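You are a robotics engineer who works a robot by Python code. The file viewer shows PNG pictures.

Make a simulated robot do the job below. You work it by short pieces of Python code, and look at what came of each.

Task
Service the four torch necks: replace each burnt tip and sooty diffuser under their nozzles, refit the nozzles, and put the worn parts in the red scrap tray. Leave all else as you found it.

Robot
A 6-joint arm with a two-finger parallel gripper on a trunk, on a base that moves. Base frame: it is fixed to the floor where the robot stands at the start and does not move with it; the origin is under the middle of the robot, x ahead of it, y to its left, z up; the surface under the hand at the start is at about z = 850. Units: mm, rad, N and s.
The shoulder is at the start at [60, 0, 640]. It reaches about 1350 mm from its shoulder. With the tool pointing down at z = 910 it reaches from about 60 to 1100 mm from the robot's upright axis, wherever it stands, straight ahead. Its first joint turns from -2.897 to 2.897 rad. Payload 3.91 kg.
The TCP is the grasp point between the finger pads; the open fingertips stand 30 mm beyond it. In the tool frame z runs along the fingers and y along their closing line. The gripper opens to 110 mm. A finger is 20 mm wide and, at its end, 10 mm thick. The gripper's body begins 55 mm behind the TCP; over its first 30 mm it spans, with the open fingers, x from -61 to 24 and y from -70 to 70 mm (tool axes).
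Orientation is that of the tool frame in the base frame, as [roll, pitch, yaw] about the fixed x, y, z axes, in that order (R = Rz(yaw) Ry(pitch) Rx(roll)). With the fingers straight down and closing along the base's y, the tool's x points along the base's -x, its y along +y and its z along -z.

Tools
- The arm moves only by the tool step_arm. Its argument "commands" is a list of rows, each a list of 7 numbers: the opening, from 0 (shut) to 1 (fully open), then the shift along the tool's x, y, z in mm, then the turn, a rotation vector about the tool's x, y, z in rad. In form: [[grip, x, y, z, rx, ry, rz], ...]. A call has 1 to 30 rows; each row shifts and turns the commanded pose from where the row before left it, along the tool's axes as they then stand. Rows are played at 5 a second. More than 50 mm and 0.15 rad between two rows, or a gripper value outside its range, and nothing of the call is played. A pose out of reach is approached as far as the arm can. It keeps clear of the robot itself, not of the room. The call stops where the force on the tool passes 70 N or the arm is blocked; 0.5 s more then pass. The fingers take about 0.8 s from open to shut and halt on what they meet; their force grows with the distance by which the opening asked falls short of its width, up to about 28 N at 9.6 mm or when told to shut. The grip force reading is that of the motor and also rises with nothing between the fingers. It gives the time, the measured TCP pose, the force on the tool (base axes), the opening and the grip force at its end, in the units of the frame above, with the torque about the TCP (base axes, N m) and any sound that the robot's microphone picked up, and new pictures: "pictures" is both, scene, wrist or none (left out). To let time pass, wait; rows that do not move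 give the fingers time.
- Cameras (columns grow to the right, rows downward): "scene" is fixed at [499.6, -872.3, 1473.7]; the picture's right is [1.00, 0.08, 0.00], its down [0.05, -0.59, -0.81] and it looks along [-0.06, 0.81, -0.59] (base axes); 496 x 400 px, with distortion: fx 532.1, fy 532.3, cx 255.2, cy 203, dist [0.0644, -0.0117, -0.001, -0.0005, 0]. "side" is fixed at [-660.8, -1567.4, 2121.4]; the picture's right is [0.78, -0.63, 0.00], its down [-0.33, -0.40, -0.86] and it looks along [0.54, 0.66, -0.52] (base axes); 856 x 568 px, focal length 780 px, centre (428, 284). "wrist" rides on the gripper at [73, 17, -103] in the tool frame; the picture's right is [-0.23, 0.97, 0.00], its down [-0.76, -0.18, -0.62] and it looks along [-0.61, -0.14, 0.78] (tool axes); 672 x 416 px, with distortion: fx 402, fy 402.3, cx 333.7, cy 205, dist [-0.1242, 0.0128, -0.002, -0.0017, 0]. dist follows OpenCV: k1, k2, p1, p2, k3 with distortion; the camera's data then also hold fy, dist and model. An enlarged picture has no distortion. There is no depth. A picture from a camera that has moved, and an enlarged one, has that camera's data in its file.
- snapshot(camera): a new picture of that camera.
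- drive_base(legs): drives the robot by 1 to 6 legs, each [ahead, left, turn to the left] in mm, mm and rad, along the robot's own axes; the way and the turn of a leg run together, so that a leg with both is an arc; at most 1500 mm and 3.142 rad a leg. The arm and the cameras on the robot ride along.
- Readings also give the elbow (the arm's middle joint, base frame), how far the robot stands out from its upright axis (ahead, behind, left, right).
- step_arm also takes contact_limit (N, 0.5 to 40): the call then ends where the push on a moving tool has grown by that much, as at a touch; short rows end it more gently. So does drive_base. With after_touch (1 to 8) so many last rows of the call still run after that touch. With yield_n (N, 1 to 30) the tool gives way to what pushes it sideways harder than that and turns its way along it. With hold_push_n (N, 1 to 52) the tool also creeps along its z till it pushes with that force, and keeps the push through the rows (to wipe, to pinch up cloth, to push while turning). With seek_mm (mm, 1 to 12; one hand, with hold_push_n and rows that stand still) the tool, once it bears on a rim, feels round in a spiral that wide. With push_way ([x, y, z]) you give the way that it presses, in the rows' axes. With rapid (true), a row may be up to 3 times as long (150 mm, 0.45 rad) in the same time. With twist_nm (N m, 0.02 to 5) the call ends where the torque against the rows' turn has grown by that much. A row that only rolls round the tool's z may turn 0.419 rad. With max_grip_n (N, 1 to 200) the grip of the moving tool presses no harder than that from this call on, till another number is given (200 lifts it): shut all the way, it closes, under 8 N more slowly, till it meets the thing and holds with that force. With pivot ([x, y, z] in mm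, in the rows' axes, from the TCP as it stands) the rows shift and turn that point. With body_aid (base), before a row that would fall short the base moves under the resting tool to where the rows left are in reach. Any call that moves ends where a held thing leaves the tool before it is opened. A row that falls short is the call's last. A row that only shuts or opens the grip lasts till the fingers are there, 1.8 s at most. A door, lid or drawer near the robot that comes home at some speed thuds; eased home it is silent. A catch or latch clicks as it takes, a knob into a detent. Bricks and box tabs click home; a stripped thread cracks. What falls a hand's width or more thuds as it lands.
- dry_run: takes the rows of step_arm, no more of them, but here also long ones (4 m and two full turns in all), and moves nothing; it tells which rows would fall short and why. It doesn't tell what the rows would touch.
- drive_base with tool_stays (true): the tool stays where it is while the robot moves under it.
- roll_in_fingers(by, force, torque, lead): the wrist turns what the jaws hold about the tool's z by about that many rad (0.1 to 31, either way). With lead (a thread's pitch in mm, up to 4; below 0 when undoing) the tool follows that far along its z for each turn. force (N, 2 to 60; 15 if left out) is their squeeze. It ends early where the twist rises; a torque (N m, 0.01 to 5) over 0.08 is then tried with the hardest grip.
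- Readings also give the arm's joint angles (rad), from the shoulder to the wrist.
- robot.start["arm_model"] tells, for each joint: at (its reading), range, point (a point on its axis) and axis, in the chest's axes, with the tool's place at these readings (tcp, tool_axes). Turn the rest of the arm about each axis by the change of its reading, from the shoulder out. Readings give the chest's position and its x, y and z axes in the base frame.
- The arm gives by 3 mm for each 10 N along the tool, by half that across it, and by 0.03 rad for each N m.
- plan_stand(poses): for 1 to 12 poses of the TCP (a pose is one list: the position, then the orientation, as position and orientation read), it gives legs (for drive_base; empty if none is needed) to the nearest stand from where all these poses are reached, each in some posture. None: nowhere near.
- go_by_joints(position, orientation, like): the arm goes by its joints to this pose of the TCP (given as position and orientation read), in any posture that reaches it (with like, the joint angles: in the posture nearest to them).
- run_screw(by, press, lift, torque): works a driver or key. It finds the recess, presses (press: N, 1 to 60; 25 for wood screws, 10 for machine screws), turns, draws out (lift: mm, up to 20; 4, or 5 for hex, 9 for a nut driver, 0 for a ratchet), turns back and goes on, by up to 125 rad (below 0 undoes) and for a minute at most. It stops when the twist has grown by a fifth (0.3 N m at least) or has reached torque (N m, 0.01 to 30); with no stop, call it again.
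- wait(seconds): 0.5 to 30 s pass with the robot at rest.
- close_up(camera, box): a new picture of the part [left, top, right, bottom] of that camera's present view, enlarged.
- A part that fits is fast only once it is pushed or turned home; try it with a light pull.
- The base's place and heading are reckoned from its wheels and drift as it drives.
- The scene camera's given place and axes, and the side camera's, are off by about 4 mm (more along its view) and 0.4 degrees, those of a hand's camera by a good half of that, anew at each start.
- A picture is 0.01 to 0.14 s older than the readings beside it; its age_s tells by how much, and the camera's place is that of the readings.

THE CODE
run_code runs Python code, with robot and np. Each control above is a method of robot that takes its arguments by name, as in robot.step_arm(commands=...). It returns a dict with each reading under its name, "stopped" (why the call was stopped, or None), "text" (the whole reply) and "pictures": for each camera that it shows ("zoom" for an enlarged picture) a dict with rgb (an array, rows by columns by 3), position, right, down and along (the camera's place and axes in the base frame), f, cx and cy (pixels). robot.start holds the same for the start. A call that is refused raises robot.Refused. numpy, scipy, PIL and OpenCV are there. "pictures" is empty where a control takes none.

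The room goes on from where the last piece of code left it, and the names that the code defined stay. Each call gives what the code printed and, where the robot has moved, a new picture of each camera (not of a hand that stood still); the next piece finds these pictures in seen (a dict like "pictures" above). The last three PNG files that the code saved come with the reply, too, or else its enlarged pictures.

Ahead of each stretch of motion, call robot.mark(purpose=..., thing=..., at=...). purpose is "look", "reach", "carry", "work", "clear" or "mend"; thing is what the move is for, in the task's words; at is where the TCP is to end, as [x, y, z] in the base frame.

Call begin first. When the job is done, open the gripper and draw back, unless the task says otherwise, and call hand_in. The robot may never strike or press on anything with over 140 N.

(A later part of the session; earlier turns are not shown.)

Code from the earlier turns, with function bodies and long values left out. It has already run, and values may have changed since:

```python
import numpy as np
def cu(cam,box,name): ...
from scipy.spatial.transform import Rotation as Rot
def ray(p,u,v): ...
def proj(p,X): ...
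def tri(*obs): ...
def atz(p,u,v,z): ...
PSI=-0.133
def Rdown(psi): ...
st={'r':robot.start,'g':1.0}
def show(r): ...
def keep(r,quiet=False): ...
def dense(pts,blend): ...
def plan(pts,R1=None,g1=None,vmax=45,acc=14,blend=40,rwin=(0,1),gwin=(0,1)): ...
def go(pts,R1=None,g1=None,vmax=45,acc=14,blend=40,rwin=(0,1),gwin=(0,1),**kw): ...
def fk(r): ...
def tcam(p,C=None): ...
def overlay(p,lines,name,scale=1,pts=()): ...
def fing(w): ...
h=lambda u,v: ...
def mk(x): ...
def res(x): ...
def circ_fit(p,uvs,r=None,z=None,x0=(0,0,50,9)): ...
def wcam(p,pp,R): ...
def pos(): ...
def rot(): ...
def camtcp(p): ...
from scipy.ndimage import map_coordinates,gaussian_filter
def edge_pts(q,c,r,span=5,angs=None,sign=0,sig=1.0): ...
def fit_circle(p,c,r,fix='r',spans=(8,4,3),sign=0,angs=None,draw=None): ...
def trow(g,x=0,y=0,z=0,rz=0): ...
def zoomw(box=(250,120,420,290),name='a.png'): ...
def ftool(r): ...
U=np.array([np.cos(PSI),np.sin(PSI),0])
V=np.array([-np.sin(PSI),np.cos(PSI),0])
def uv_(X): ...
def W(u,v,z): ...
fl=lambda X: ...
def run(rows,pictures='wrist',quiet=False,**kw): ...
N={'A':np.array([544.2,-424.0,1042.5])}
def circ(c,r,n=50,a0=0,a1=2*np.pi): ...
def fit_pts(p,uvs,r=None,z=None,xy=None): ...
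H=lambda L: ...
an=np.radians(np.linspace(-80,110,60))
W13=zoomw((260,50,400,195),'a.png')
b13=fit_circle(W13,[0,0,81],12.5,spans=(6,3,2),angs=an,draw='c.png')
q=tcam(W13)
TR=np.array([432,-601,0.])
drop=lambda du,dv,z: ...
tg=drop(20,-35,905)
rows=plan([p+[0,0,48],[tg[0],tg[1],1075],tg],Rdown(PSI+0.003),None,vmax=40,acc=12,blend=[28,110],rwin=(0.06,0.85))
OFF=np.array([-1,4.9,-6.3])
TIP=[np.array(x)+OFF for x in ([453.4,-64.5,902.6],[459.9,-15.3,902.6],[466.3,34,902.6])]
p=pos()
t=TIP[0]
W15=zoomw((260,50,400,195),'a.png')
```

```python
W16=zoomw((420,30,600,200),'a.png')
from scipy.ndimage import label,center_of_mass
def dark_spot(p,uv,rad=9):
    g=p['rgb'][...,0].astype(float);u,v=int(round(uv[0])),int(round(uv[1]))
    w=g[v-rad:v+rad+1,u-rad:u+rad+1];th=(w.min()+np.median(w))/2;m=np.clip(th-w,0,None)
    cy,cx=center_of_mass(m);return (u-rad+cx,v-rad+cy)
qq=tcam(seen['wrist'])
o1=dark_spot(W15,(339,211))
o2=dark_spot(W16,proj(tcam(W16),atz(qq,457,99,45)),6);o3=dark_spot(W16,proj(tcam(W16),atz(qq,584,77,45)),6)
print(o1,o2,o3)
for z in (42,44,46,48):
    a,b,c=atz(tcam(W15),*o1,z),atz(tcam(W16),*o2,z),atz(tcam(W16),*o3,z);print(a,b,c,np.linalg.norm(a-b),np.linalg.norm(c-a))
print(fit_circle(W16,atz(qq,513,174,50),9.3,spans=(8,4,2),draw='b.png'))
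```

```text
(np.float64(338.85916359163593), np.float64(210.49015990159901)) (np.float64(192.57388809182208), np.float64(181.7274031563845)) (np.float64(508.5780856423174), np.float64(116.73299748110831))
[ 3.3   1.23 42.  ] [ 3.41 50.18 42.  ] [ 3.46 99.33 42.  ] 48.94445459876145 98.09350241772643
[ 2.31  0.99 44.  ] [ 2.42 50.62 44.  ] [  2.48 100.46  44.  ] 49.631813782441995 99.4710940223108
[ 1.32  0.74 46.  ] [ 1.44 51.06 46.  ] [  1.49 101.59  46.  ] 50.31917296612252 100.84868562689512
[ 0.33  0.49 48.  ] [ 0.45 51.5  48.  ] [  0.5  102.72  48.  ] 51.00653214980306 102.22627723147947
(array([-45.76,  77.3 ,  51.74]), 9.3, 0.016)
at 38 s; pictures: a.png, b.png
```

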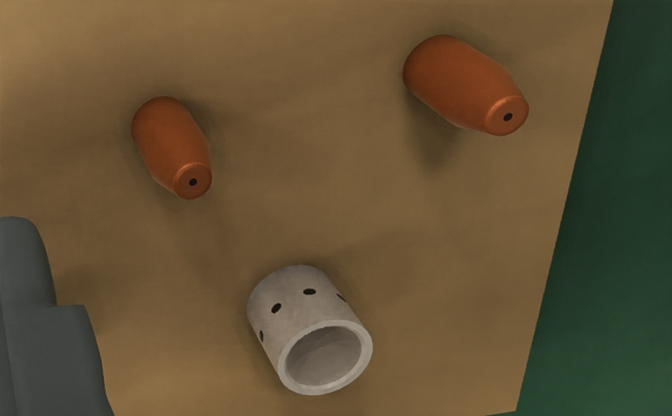

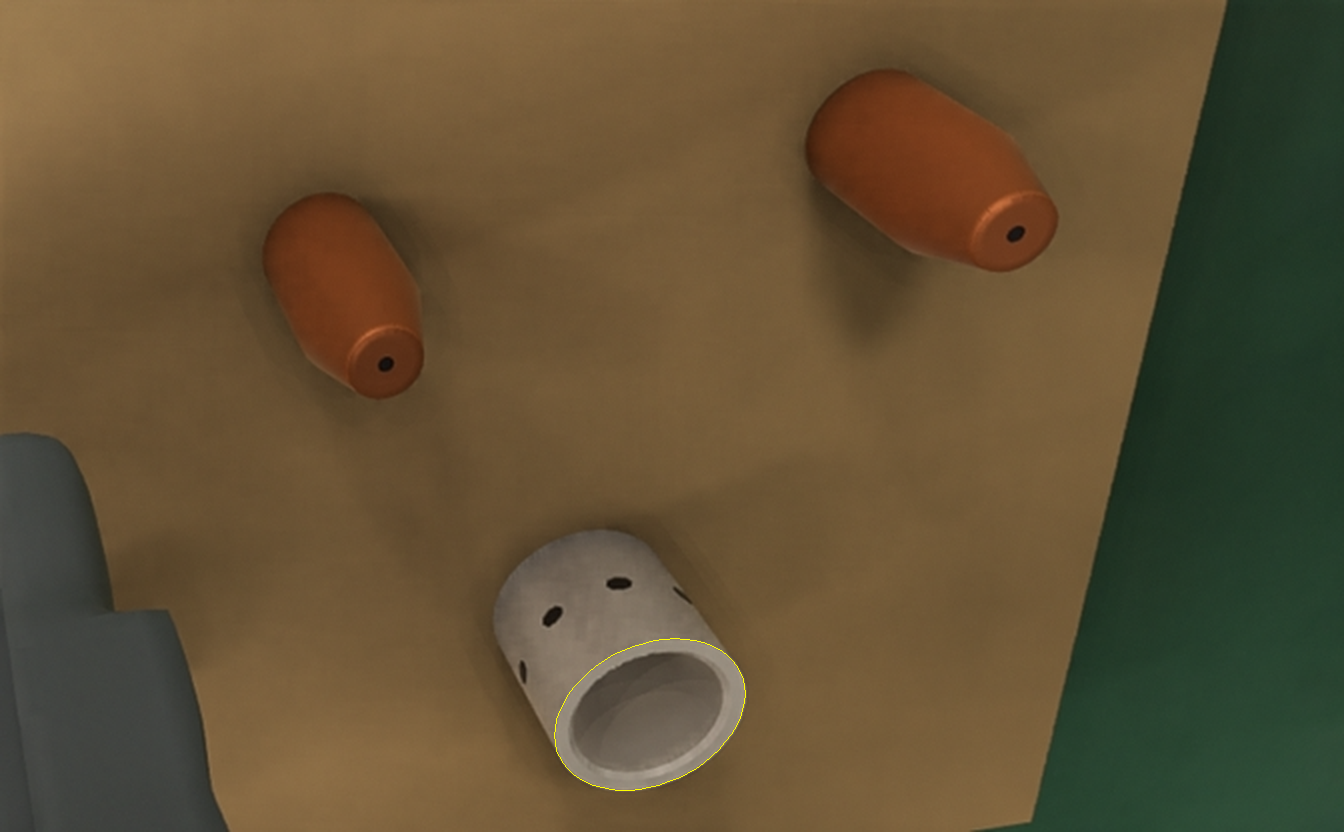

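```python
AX=np.array([-0.7,0,0])
def toW(c): return pos()+rot().apply(np.array(c)-AX)
pm=np.array([-.1,.1,1.2])
TIP=[toW(atz(tcam(p_),*o,44.9))+pm for p_,o in((W15,o1),(W16,o2),(W16,o3))]
D2=toW([-45.3,76.9,51])+pm
print(TIP,D2)
r=go([TIP[0]+[0,0,5.5]],vmax=20,acc=8,g1=20/110)
W17=zoomw((260,70,400,215),'a.png')
q=tcam(W17);uv=proj(q,[-.7,0,5.5]);o=dark_spot(W17,uv,16);print(uv,o,[atz(q,*o,z) for z in (5,5.5,6)])
overlay(q,[circ(atz(q,*o,5.5)+[0,0,28],5.4),circ(atz(q,*o,5.5),3.2)],'b.png',2)
```

```text
[array([449.87, -58.3 , 896.3 ]), array([456.23,  -8.77, 896.3 ]), array([462.68,  40.97, 896.3 ])] [506.49  10.97 890.2 ]
{'t': 39.8, 'position': [450.4, -59.4, 902.2], 'orientation': [-3.141, -0.002, 3.012], 'ft_force': [0.2, 0.2, -0.1], 'wrist_torque': [0.03, 0.01, -0.03], 'gripper_width': 20.5, 'grip_force': 0.0, 'stopped': None}
    joint angles: [0.15, -0.325, 0.0, 2.178, 0.0, 1.288, -0.021] | joints allow a turn about the tool's z of: [2.967, -2.967]
    cmd [449.87 -58.3  901.8 ] yaw 3.0116 meas-cmd [ 0.9  -0.4  -0.04]
[333.39 332.78] (np.float64(330.9519071310116), np.float64(331.84134881149805)) [array([-0.17, -0.15,  5.  ]), array([-0.52, -0.24,  5.5 ]), array([-0.87, -0.33,  6.  ])]
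at 40 s; pictures: scene, wrist, side, a.png, b.png
```

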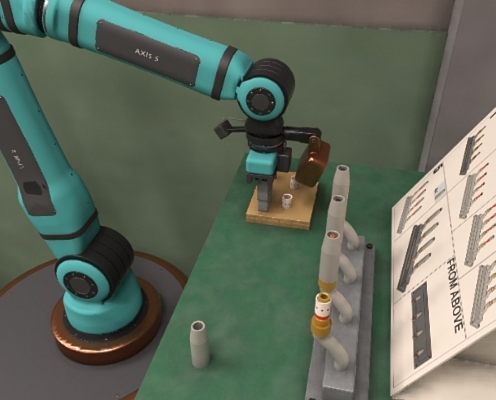

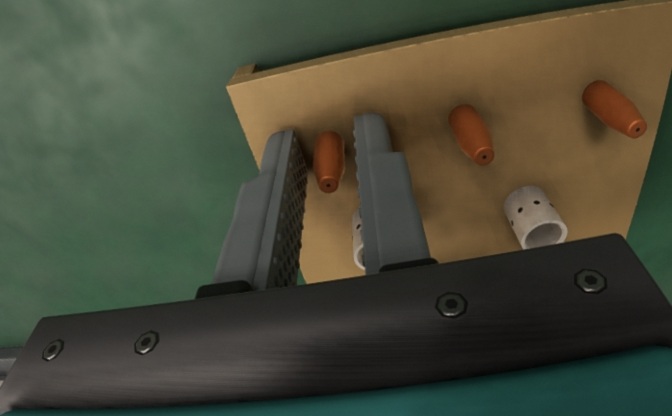

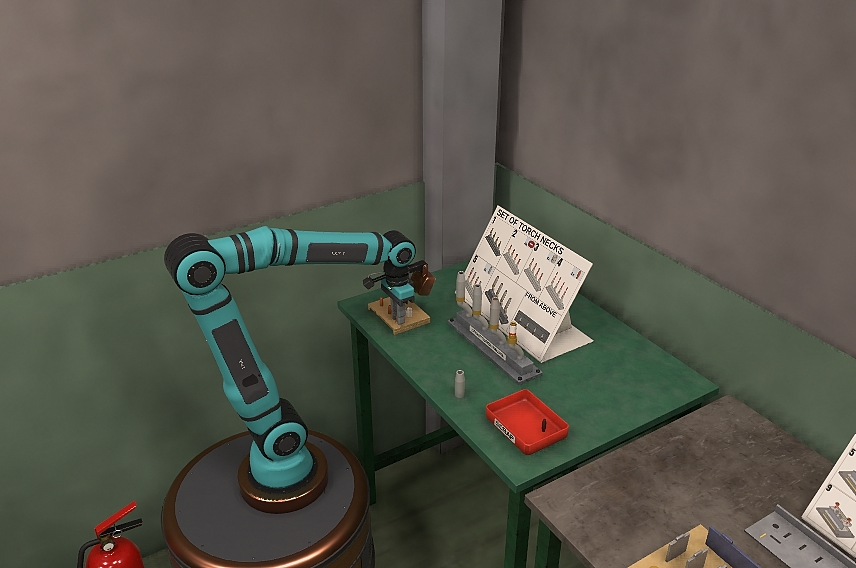

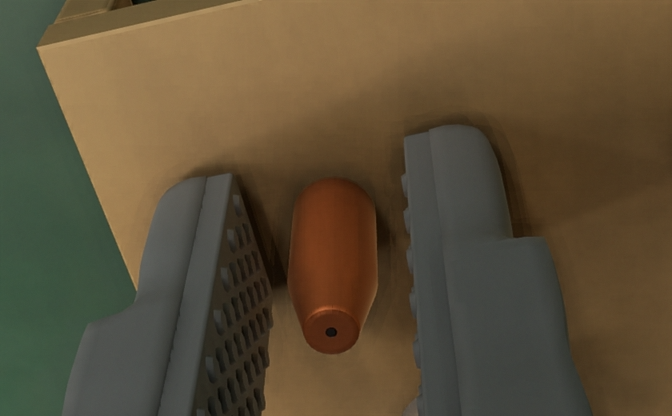

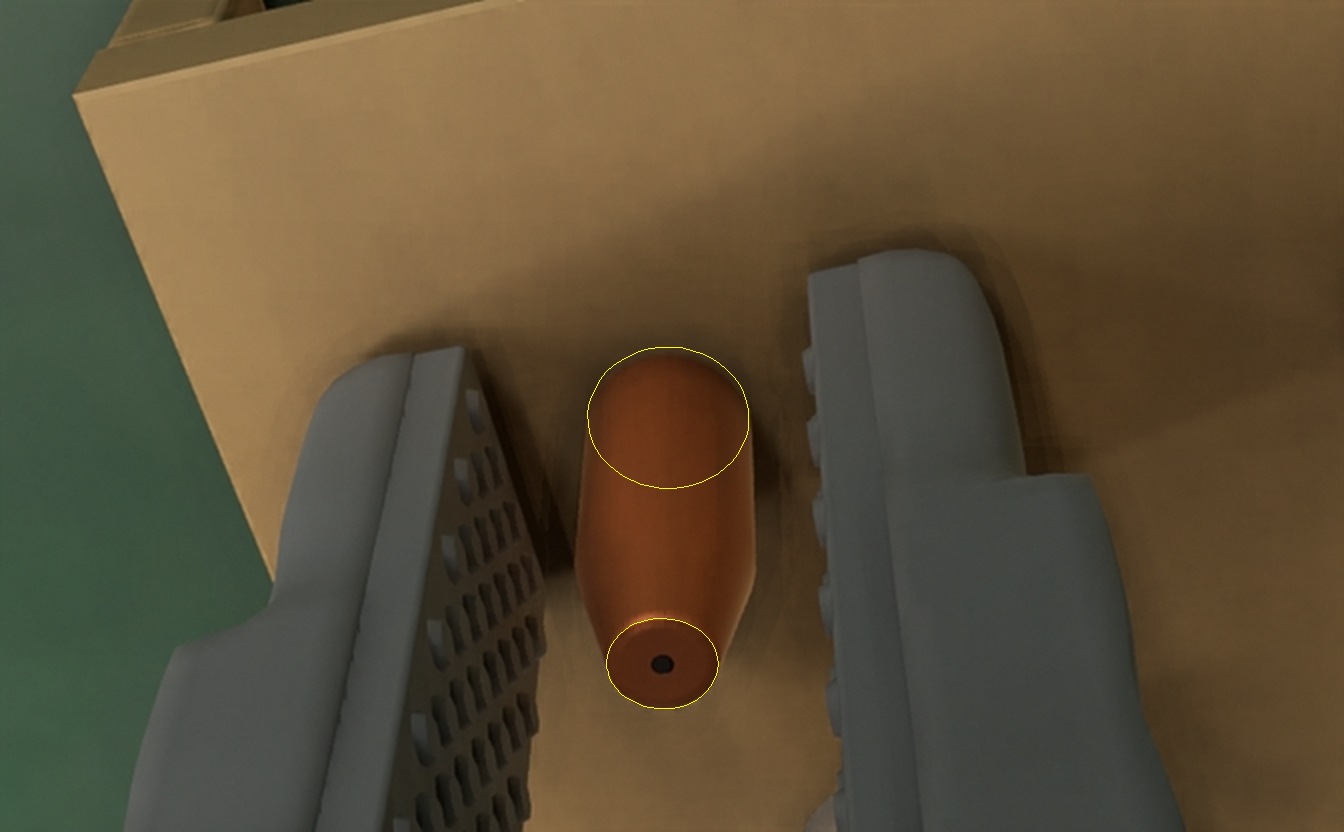

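```python
r=run([trow(0,0.1,-0.2),trow(0),trow(0)])
W18=zoomw((260,70,400,215),None);q=tcam(W18);o=dark_spot(W18,proj(q,[-.7,0,5.5]),16);print('held',o,atz(q,*o,5.5))
N['A']=np.array([543.9,-424.6,1042.4])
robot.mark(purpose='carry',thing='new tip to the first torch neck',at=fl([*N['A'][:2],1046]))
r=run([trow(0,z=-3),trow(0,z=-5),trow(0,z=-5)],contact_limit=8)
if not r['stopped']:
    p=pos();n=N['A']
    r=go([[p[0],p[1],1085],W(-95,60,1105),[n[0],n[1],1105],[n[0],n[1],1063]],blend=[100,50,28],vmax=45,acc=12)
    W19=zoomw((260,50,400,195),'a.png');W20=zoomw((260,70,400,215),None)
    q=tcam(W20);o=dark_spot(W20,proj(q,[-.7,0,5.5]),16);print('held',o,atz(q,*o,5.5))
    print('band',fit_circle(W19,[-.7,0,94],12.5,spans=(6,3,2),angs=an,draw='b.png'))
    S6=cu('side',[490,290,550,350],'c.png')
```

```text
{'t': 40.8, 'position': [450.3, -59.5, 902.1], 'orientation': [-3.142, -0.003, 3.012], 'ft_force': [0.5, 1.0, 0.9], 'wrist_torque': [0.01, 0.01, 0.0], 'gripper_width': 9.6, 'grip_force': 28.2, 'stopped': None}
    mean force: [0.15, 0.05, -0.23] | joint angles: [0.15, -0.325, 0.0, 2.178, 0.0, 1.288, -0.021] | joints allow a turn about the tool's z of: [2.967, -2.967]
    cmd [449.75 -58.49 901.8 ] yaw 3.0116 meas-cmd [ 0.92 -0.31 -0.13]
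held (np.float64(332.07270847691245), np.float64(332.27429359062717)) [-0.61 -0.13  5.5 ]
{'t': 42.0, 'position': [449.4, -58.1, 914.5], 'orientation': [-3.142, -0.003, 3.012], 'ft_force': [0.2, 0.4, -0.1], 'wrist_torque': [-0.01, 0.03, 0.03], 'gripper_width': 9.6, 'grip_force': 28.1, 'stopped': None}
    joint angles: [0.152, -0.33, 0.0, 2.157, 0.0, 1.314, -0.023] | joints allow a turn about the tool's z of: [2.967, -2.967]
    cmd [449.75 -58.49 914.8 ] yaw 3.0116 meas-cmd [-0.57 -0.81 -0.53]
{'t': 46.3, 'position': [544.0, -426.1, 1062.9], 'orientation': [3.14, 0.001, 3.012], 'ft_force': [0.6, -0.2, -0.8], 'wrist_torque': [-0.01, 0.01, 0.0], 'gripper_width': 9.6, 'grip_force': 28.0, 'stopped': None}
    joint angles: [0.723, 0.08, 0.0, 1.496, 0.002, 1.562, -0.593] | joints allow a turn about the tool's z of: [3.491, -2.269]
    cmd [ 543.9 -424.6 1063. ] yaw 3.0116 meas-cmd [ 0.32 -1.18  0.19]
held (np.float64(332.2128851540616), np.float64(332.8291316526611)) [-0.69 -0.13  5.5 ]
band (array([ -8.65,  -1.95, 121.35]), 12.5, 0.1)
{'position': array([ -660.8, -1567.4,  2121.4]), 'right': array([ 0.78, -0.63,  0.  ]), 'down': array([-0.33, -0.4 , -0.86]), 'along': array([ 0.54,  0.66, -0.52]), 'f': 7386.7, 'cx': -442.9, 'cy': -56.8, 'age_s': 0.024} (568, 856, 3)
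at 46 s; pictures: scene, wrist, side, a.png, b.png, c.png
```

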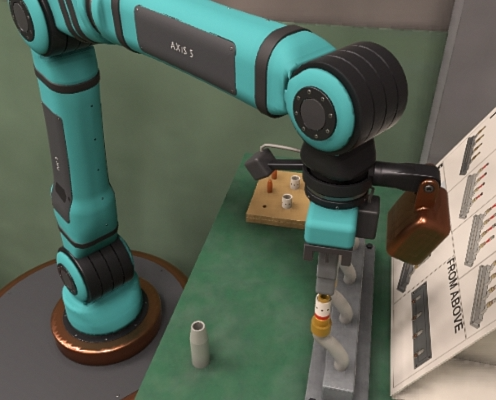

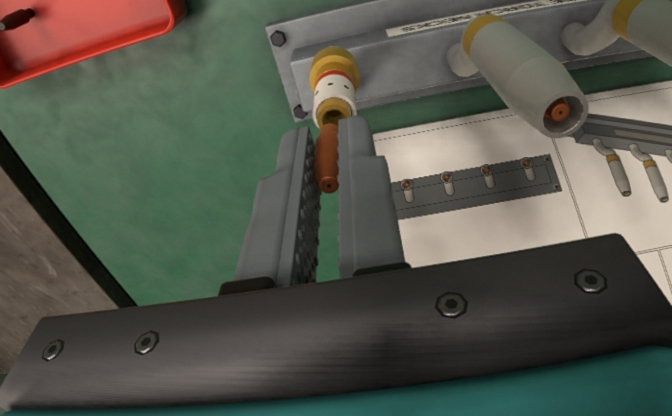

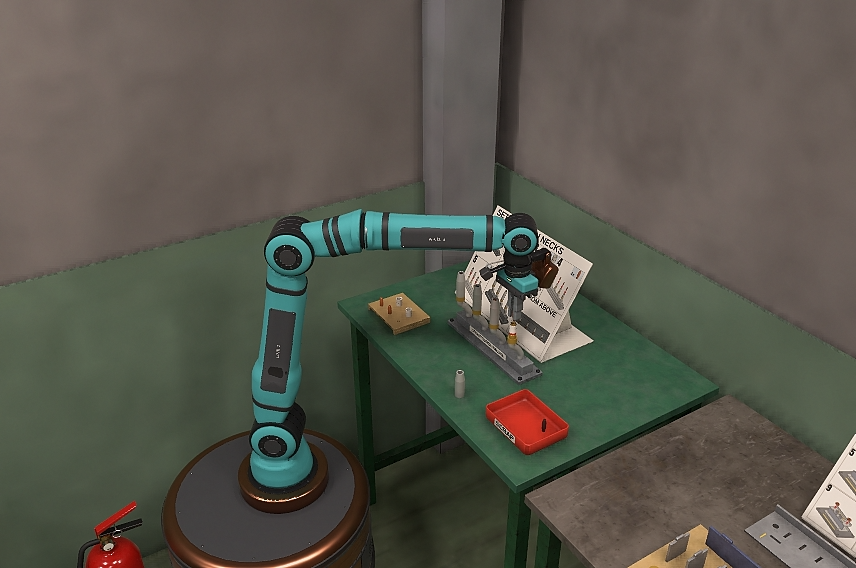

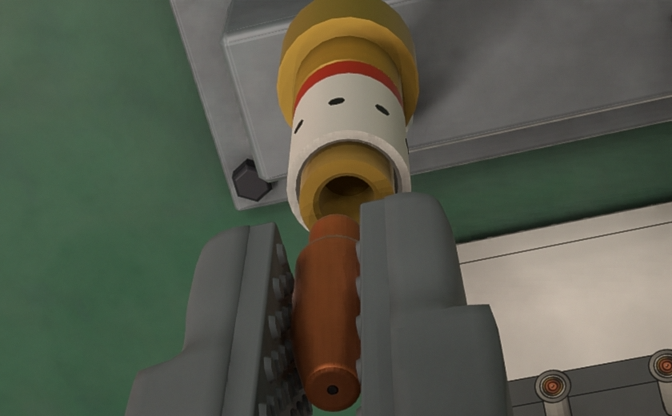

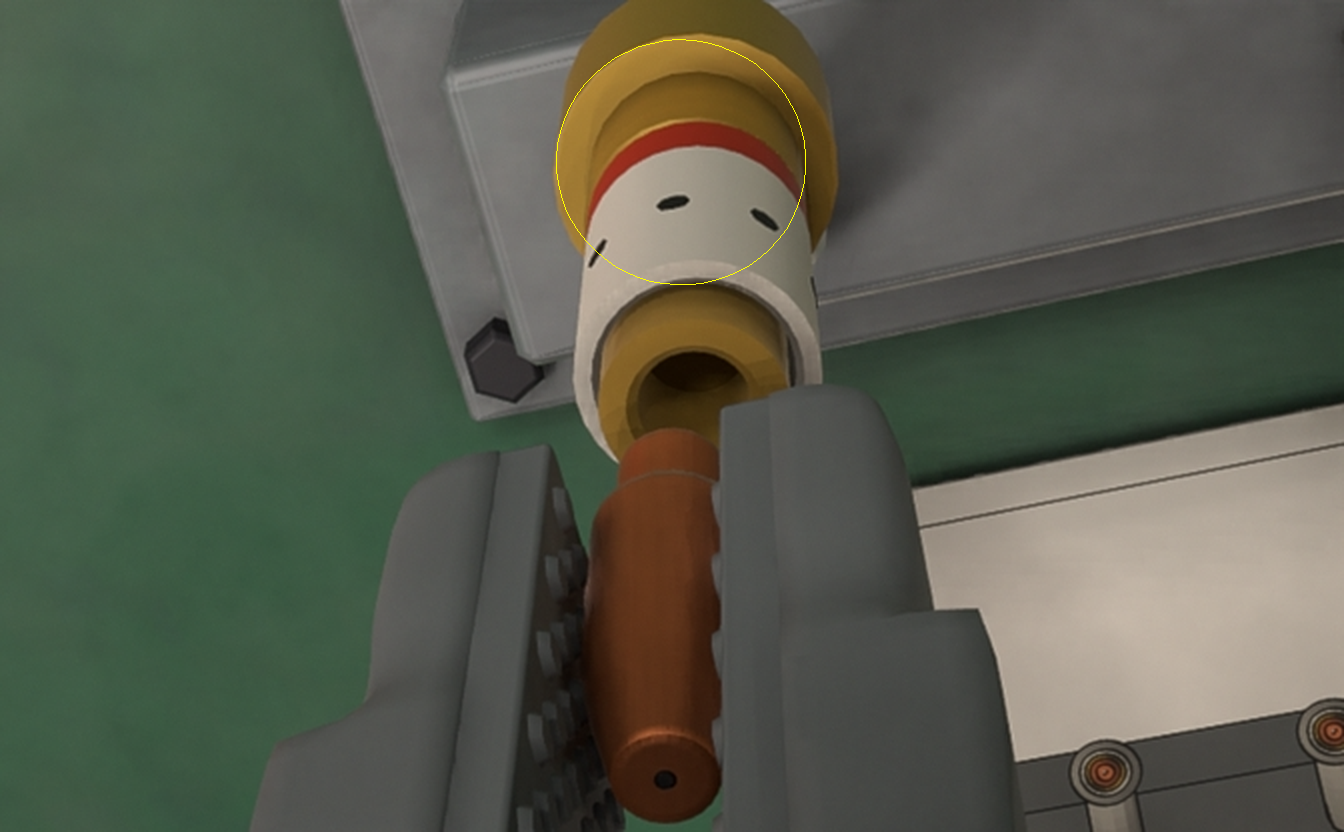

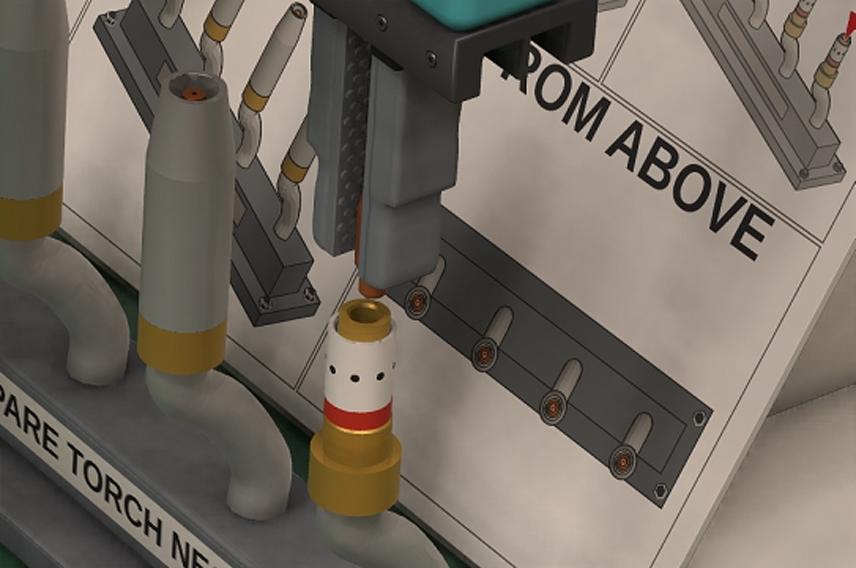

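```python
def projN(q,X):
    X=np.asarray(X,float)-q['position'];c=X@np.array([q['right'],q['down'],q['along']]).T
    return np.stack([q['cx']+q['f']*c[...,0]/c[...,2],q['cy']+q['f']*c[...,1]/c[...,2]],-1)
def search(p,c,r,angs=None,R=4,zs=(0,)):
    q=tcam(p);img=gaussian_filter(q['rgb'].astype(float),(1.2,1.2,0));gy,gx=np.gradient(img,axis=(0,1))
    angs=np.linspace(0,2*np.pi,72,endpoint=False) if angs is None else angs
    e=np.stack([np.cos(angs),np.sin(angs),0*angs],1);best=(-1,None)
    for dz in zs:
      for dx in np.arange(-R,R+.01,.15):
        C=np.array(c,float)+np.stack([np.full(int(2*R/.15)+1,dx),np.arange(int(2*R/.15)+1)*.15-R,np.full(int(2*R/.15)+1,dz)],1)
        uv=projN(q,C[:,None]+r*e[None]);n=projN(q,C[:,None]+(r+.1)*e[None])-uv;n/=np.linalg.norm(n,axis=2,keepdims=True)
        ui=np.clip(np.round(uv[...,0]).astype(int),0,img.shape[1]-1);vi=np.clip(np.round(uv[...,1]).astype(int),0,img.shape[0]-1)
        g=np.linalg.norm(gx[vi,ui]*n[...,:1]+gy[vi,ui]*n[...,1:],axis=2);s=np.sqrt(np.minimum(g,12)).mean(1)
        if s.max()>best[0]:best=(s.max(),C[s.argmax()])
    return best[1]
def locate(p,c,r,angs=None,R=4,zs=(0,),draw=None):
    c0=search(p,c,r,angs,R,zs);return fit_circle(p,c0,r,spans=(3,2.5,2),angs=angs,draw=draw)
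bb=locate(W19,[-.7,0,94],12.5,an,draw='b.png');print('band',bb)
print('at z 93.8',fit_circle(W19,np.r_[bb[0][:2],93.8],12.5,fix='z',spans=(3,2),angs=an))
print('bore',fit_pts(W19,H([(627,412),(645,366),(695,345),(740,360),(762,392)]),z=50.6))
print('stub',fit_pts(W19,H([(619,470),(635,440),(672,428),(705,438),(719,455)]),xy=np.array([-.69,-.13])))
print('tip base',fit_pts(W19,H([(592,520),(615,490),(668,470),(715,483)]),xy=np.array([-.69,-.13])))
```

```text
band (array([ 0.31,  1.64, 93.62]), 12.5, 0.026)
at z 93.8 (array([ 0.24,  1.63, 93.8 ]), 12.511, 0.024)
bore [-0.27  1.64 50.6   5.03]
stub [-0.69 -0.13 41.94  3.74]
tip base [-0.69 -0.13 32.43  5.51]
at 46 s; pictures: b.png
```

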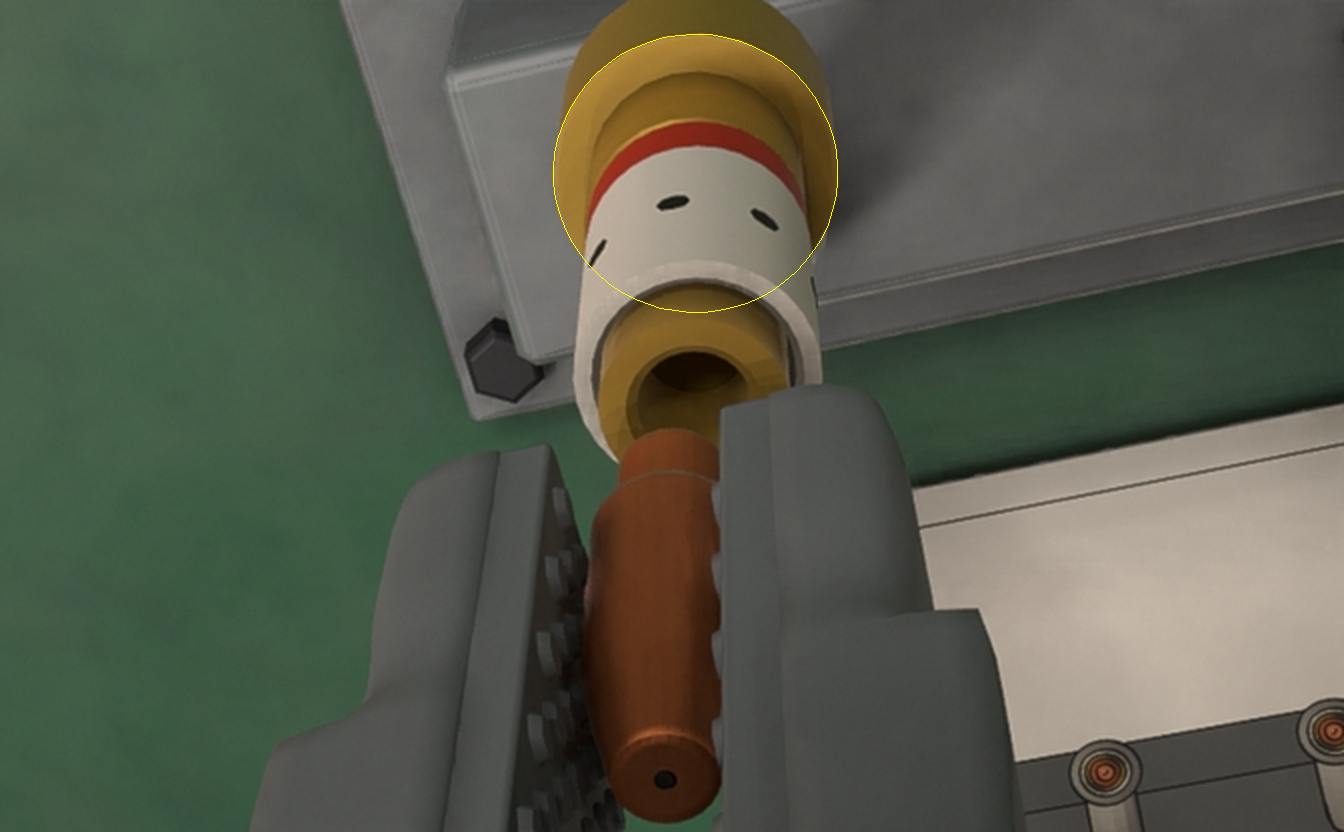

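```python
BOX=(260,40,400,195)
def neck(zexp,draw=None):
    p=zoomw(BOX,'a.png');b=locate(p,[-.7,0,zexp],12.5,an,draw=draw);print('band',b);return b[0],p
def tiptop(p,z=5.5):
    q=tcam(p);o=dark_spot(p,proj(q,[-.7,0,z]),16);X=atz(q,*o,z);print('tip top',np.round(o,1),X);return X
r=run([trow(0,0.7,1.5,3),trow(0,0.1,0.2,3)])
b,p=neck(87.6);tiptop(p)
e=b[:2]-[-.69,-.13];print(e)
if np.linalg.norm(e)<0.9:
    robot.mark(purpose='work',thing='new tip into the first torch neck',at=fl([*N['A'][:2],1046]))
    r=run([trow(0,e[0]*.7,e[1]*.7,2)]+[trow(0,z=2)]*8,contact_limit=12)
    b,p=neck(77,'b.png');tiptop(p)
    S6=cu('side',[490,290,550,350],'c.png')
```

```text
{'t': 47.1, 'position': [543.1, -422.5, 1058.2], 'orientation': [3.14, 0.001, 3.012], 'ft_force': [0.2, 0.6, -0.4], 'wrist_torque': [-0.02, 0.04, 0.0], 'gripper_width': 9.6, 'grip_force': 28.2, 'stopped': None}
    joint angles: [0.721, 0.077, 0.0, 1.51, 0.002, 1.553, -0.592] | joints allow a turn about the tool's z of: [3.491, -2.269]
    cmd [ 543.33 -422.81 1057.  ] yaw 3.0116 meas-cmd [ 0.63 -0.12  1.9 ]
band (array([-0.29, -0.77, 89.32]), 12.5, 0.028)
tip top [332.5 391.4] [-0.67 -0.13  5.5 ]
[ 0.4  -0.64]
{'t': 49.6, 'position': [542.8, -423.8, 1045.0], 'orientation': [3.139, 0.007, 3.013], 'ft_force': [1.8, -0.4, 2.3], 'wrist_torque': [-0.05, -0.03, 0.0], 'gripper_width': 9.6, 'grip_force': 28.3, 'stopped': "stopped in row 9: the force on the tool changed by as much as was asked; the commanded pose now lies on the row's line, as far along as the tool got"}
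    joint angles: [0.723, 0.073, 0.0, 1.536, 0.005, 1.524, -0.595] | joints allow a turn about the tool's z of: [3.491, -2.269] | stopped in row 9: the force on the tool changed by as much as was asked; the commanded pose now lies on the row's line, as far along as the tool got
    cmd [ 542.99 -423.22 1045.39] yaw 3.0116 meas-cmd [ 0.08 -0.48  0.  ]
band (array([-0.65,  0.01, 76.36]), 12.5, 0.033)
tip top [332.7 392.4] [-0.83 -0.15  5.5 ]
{'position': array([ -660.8, -1567.4,  2121.4]), 'right': array([ 0.78, -0.63,  0.  ]), 'down': array([-0.33, -0.4 , -0.86]), 'along': array([ 0.54,  0.66, -0.52]), 'f': 7386.7, 'cx': -442.9, 'cy': -56.8, 'age_s': 0.029} (568, 856, 3)
at 50 s; pictures: scene, wrist, side, a.png, b.png, c.png
```

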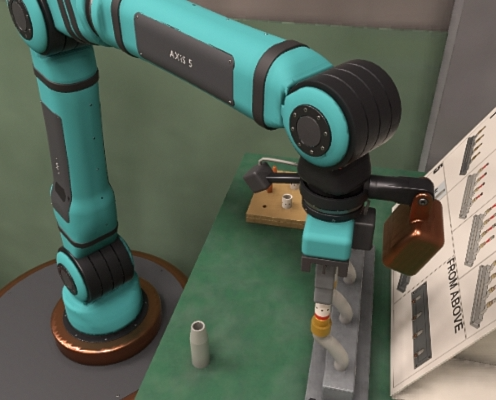

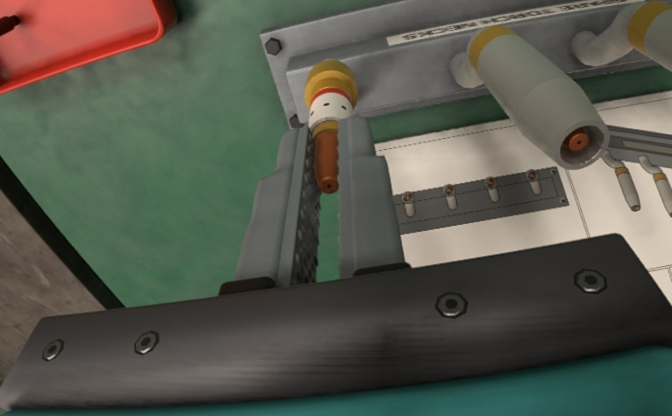

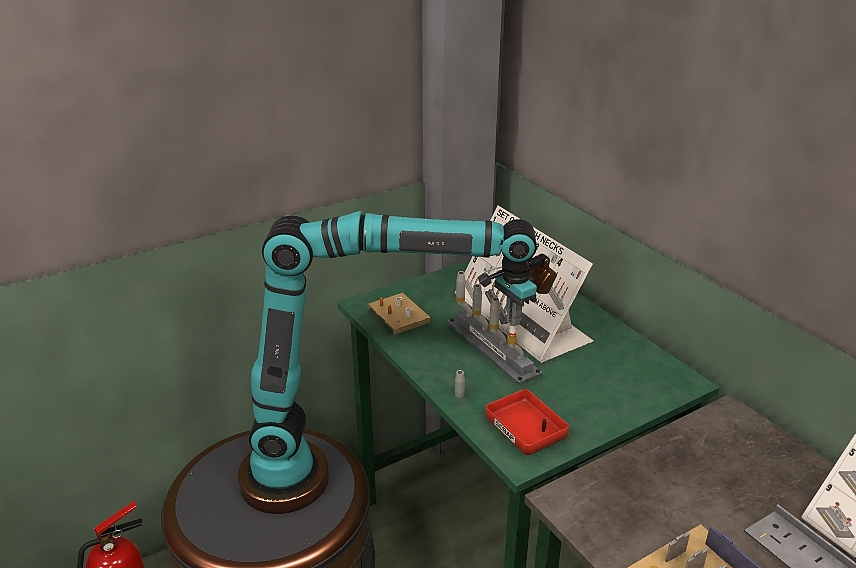

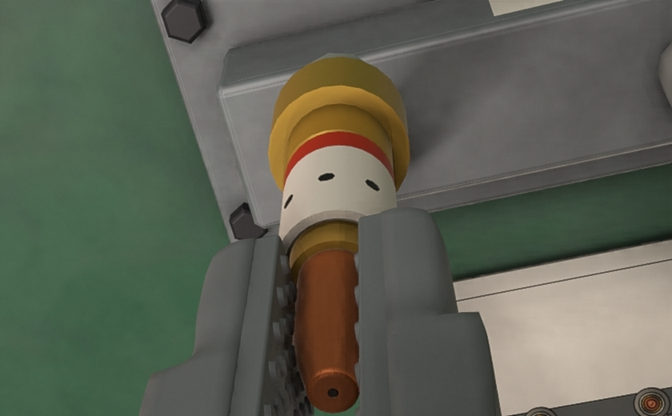

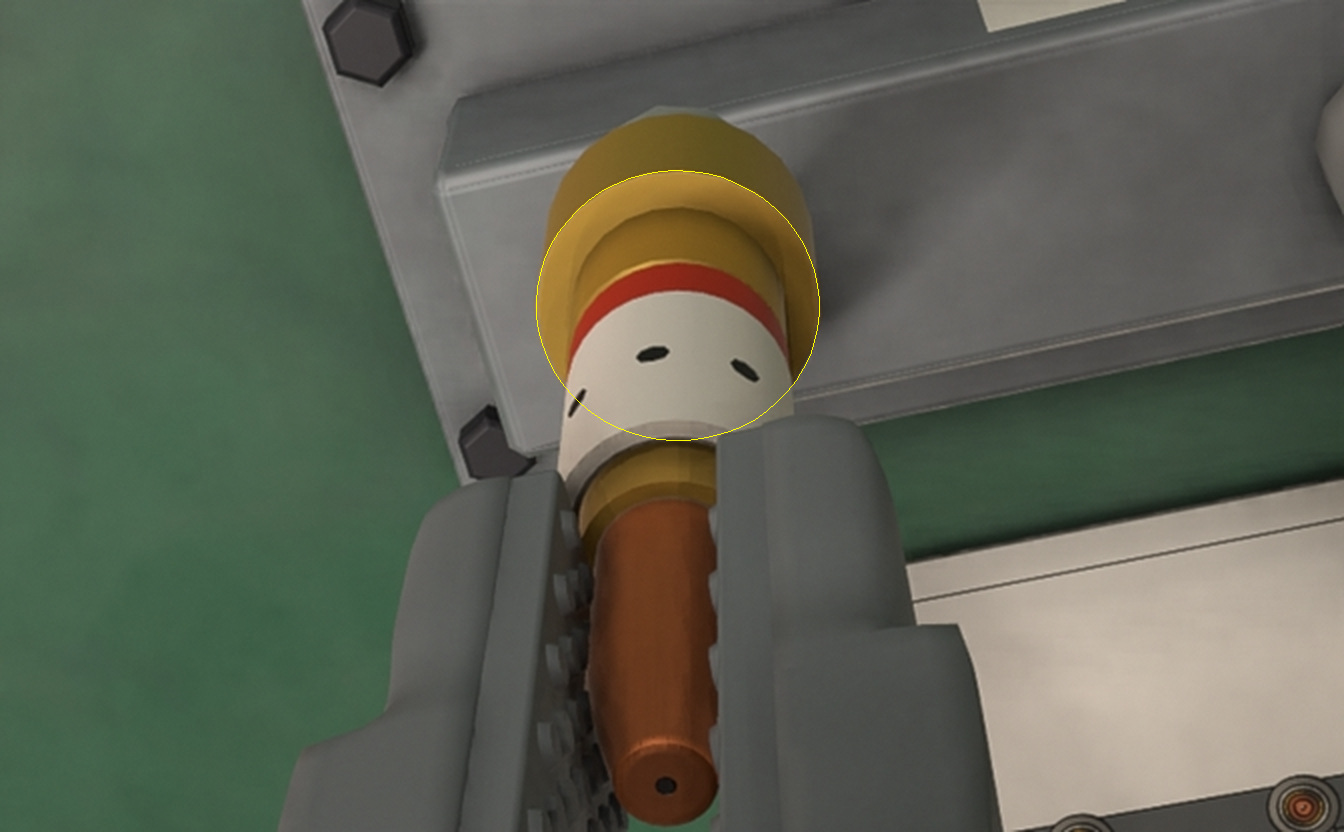

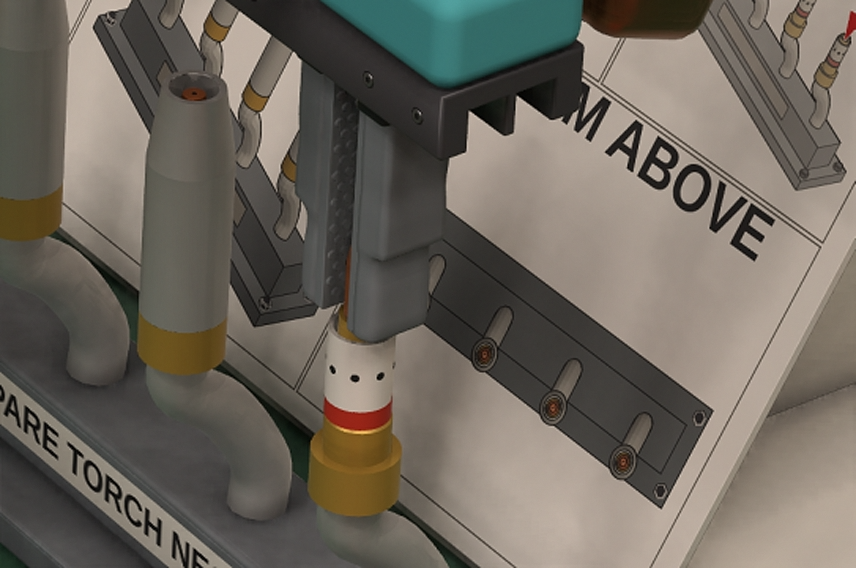

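```python
R_before=rot();p_before=pos()
r=run([trow(0,rz=0.14)]*15,hold_push_n=5,twist_nm=0.12)
print(r['text'])
def sync_yaw(r):
    y=r['orientation'][2];st['R']=Rot.from_euler('xyz',[np.pi,0,y])
if r['stopped']: sync_yaw(r)
print('turned',(R_before.inv()*Rot.from_euler('xyz',r['orientation'])).as_rotvec())
b,p=neck(76.3,'b.png');tiptop(p)
```

```text
{'t': 53.2, 'position': [543.3, -423.4, 1043.8], 'orientation': [3.139, -0.002, 0.917], 'ft_force': [4.2, -1.1, 4.4], 'wrist_torque': [-0.03, -0.2, 0.02], 'gripper_width': 9.6, 'grip_force': 27.6, 'stopped': None}
    joint angles: [0.723, 0.073, 0.0, 1.538, 0.003, 1.524, 1.503] | joints allow a turn about the tool's z of: [1.396, -4.363]
    cmd [ 542.99 -423.22 1044.24] yaw 0.9116 meas-cmd [ 0.72 -0.89  0.  ]
t: 53.2
position: [543.3, -423.4, 1043.8]
orientation: [3.139, -0.002, 0.917]
ft_force: [4.2, -1.1, 4.4]
wrist_torque: [-0.03, -0.2, 0.02]
gripper_width: 9.6
grip_force: 27.6
joint angles: [0.723, 0.073, 0.0, 1.538, 0.003, 1.524, 1.503]
elbow: [126.9, -62.1, 1227.7]
joints allow a turn about the tool's z of: [1.396, -4.363]
robot x, y, heading: [1.1, -0.4, -0.002]
stands out: [627.0, 305.0, 305.0, 537.0]
chest position: [62.0, -0.8, 639.4]
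chest axes: [[1.0, 0.0001, -0.0031], [-0.0001, 1.0, 0.0015], [0.0031, -0.0015, 1.0]]
turned [-0.   -0.    2.09]
band (array([-0.55,  0.13, 76.03]), 12.5, 0.024)
tip top [333.  395.6] [-1.32 -0.22  5.5 ]
at 53 s; pictures: scene, wrist, side, a.png, b.png
```

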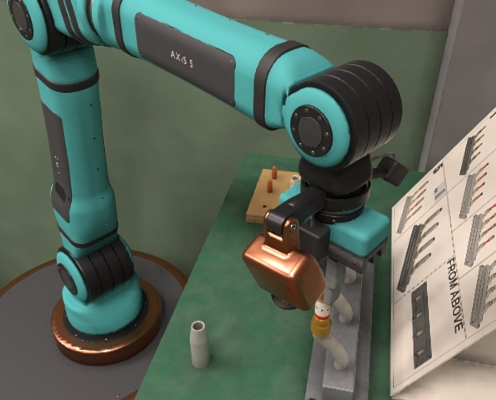

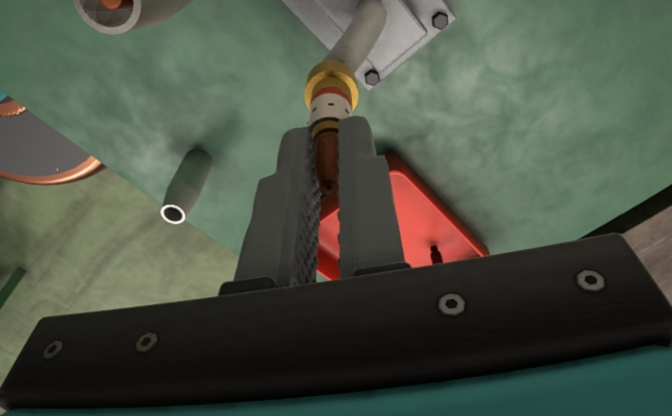

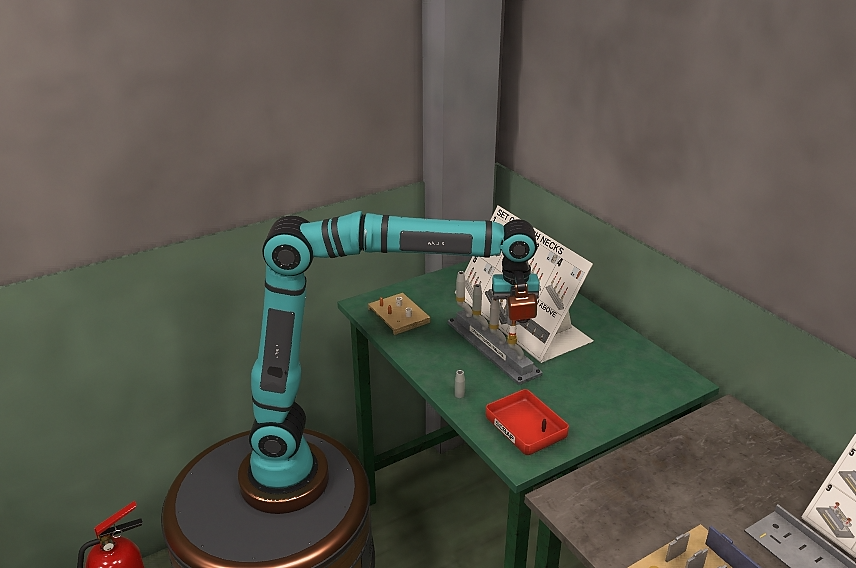

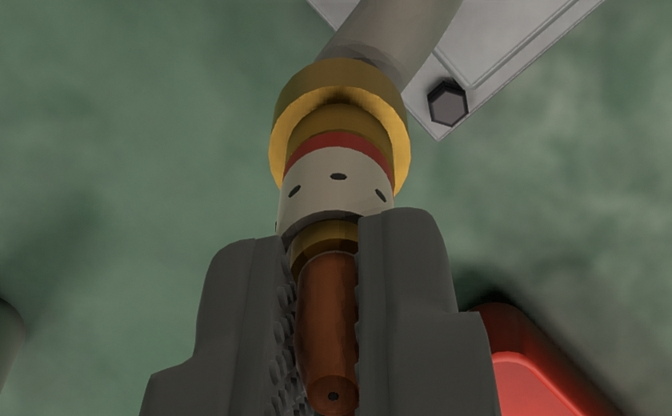

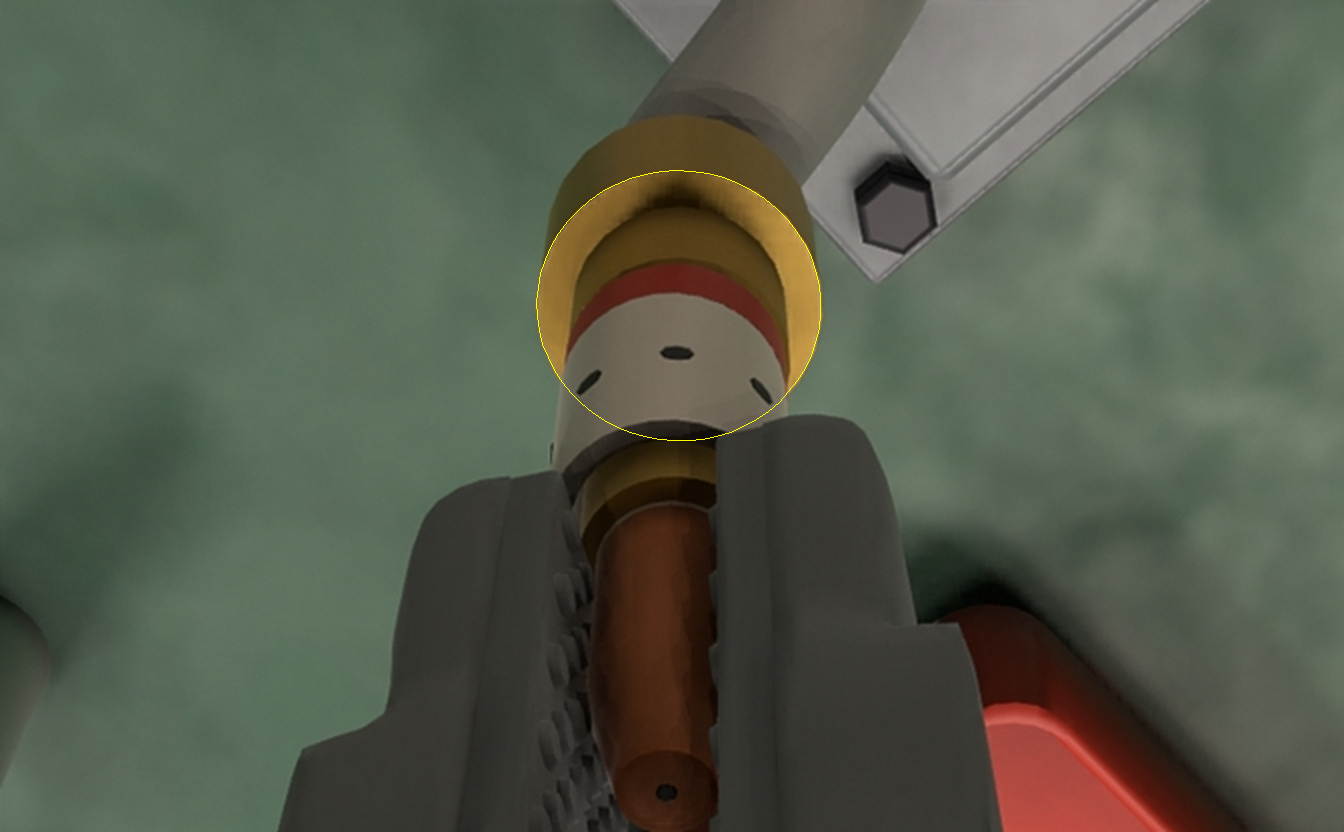

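```python
r=run([trow(0,z=-1.5),trow(0,z=-1.5),trow(0),trow(0),trow(0)])
b,p=neck(77,None);tiptop(p)
```

```text
{'t': 54.2, 'position': [543.1, -423.1, 1044.0], 'orientation': [3.133, -0.004, 0.916], 'ft_force': [7.6, -1.6, -2.0], 'wrist_torque': [-0.1, -0.27, -0.02], 'gripper_width': 9.5, 'grip_force': 28.0, 'stopped': None}
    mean force: [7.47, -2.3, -2.03] | joint angles: [0.723, 0.07, 0.0, 1.539, 0.005, 1.522, 1.504] | joints allow a turn about the tool's z of: [1.396, -4.363]
    cmd [ 542.99 -423.22 1047.24] yaw 0.9116 meas-cmd [ 0.52 -0.57 -2.79]
band (array([-0.74,  0.25, 76.27]), 12.5, 0.024)
tip top [333.4 395.7] [-1.33 -0.18  5.5 ]
at 54 s; pictures: scene, wrist, side, a.png
```

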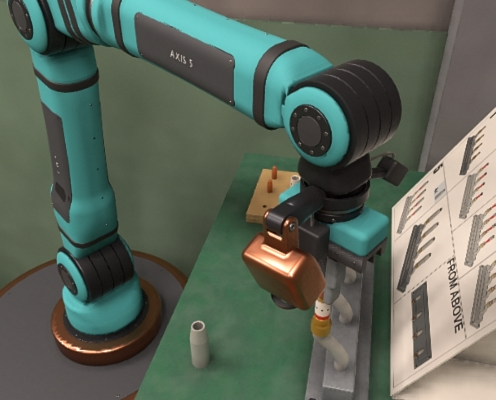

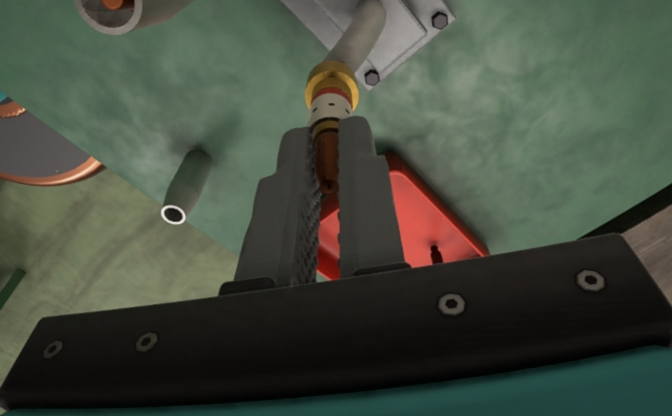

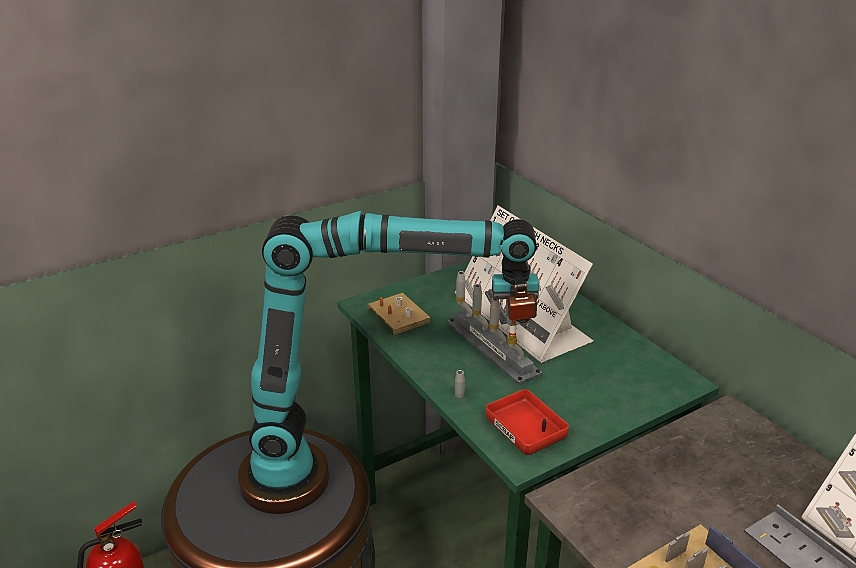

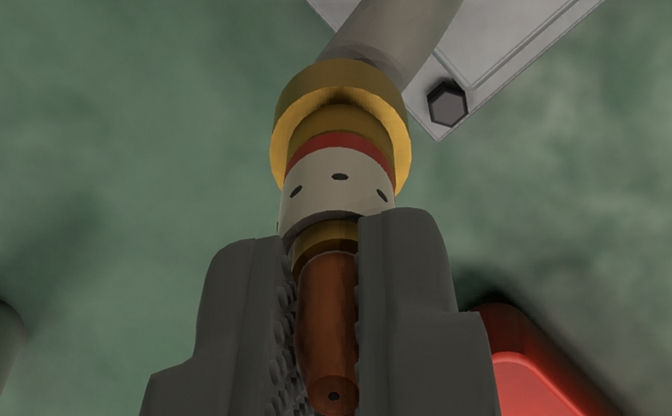

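```python
def wrow(g,dx=0,dy=0,dz=0): 
    d=rot().inv().apply([dx,dy,dz]);return trow(g,*d)
r=run([wrow(0,1.1,-0.35,0.7),wrow(0,0,0,1.0),trow(0),trow(0),trow(0)])
b,p=neck(78,None);tiptop(p)
```

```text
{'t': 55.3, 'position': [543.6, -424.1, 1047.1], 'orientation': [3.138, -0.004, 0.915], 'ft_force': [5.3, 0.2, -1.8], 'wrist_torque': [0.01, -0.15, 0.01], 'gripper_width': 9.5, 'grip_force': 28.1, 'stopped': None}
    mean force: [5.09, 0.04, -1.53] | joint angles: [0.723, 0.073, 0.0, 1.532, 0.005, 1.529, 1.504] | joints allow a turn about the tool's z of: [1.396, -4.363]
    cmd [ 544.09 -423.57 1048.94] yaw 0.9116 meas-cmd [-0.42 -0.61 -1.1 ]
band (array([-0.6 ,  0.24, 78.18]), 12.5, 0.02)
tip top [333.3 395.6] [-1.31 -0.19  5.5 ]
at 55 s; pictures: scene, wrist, side, a.png
```

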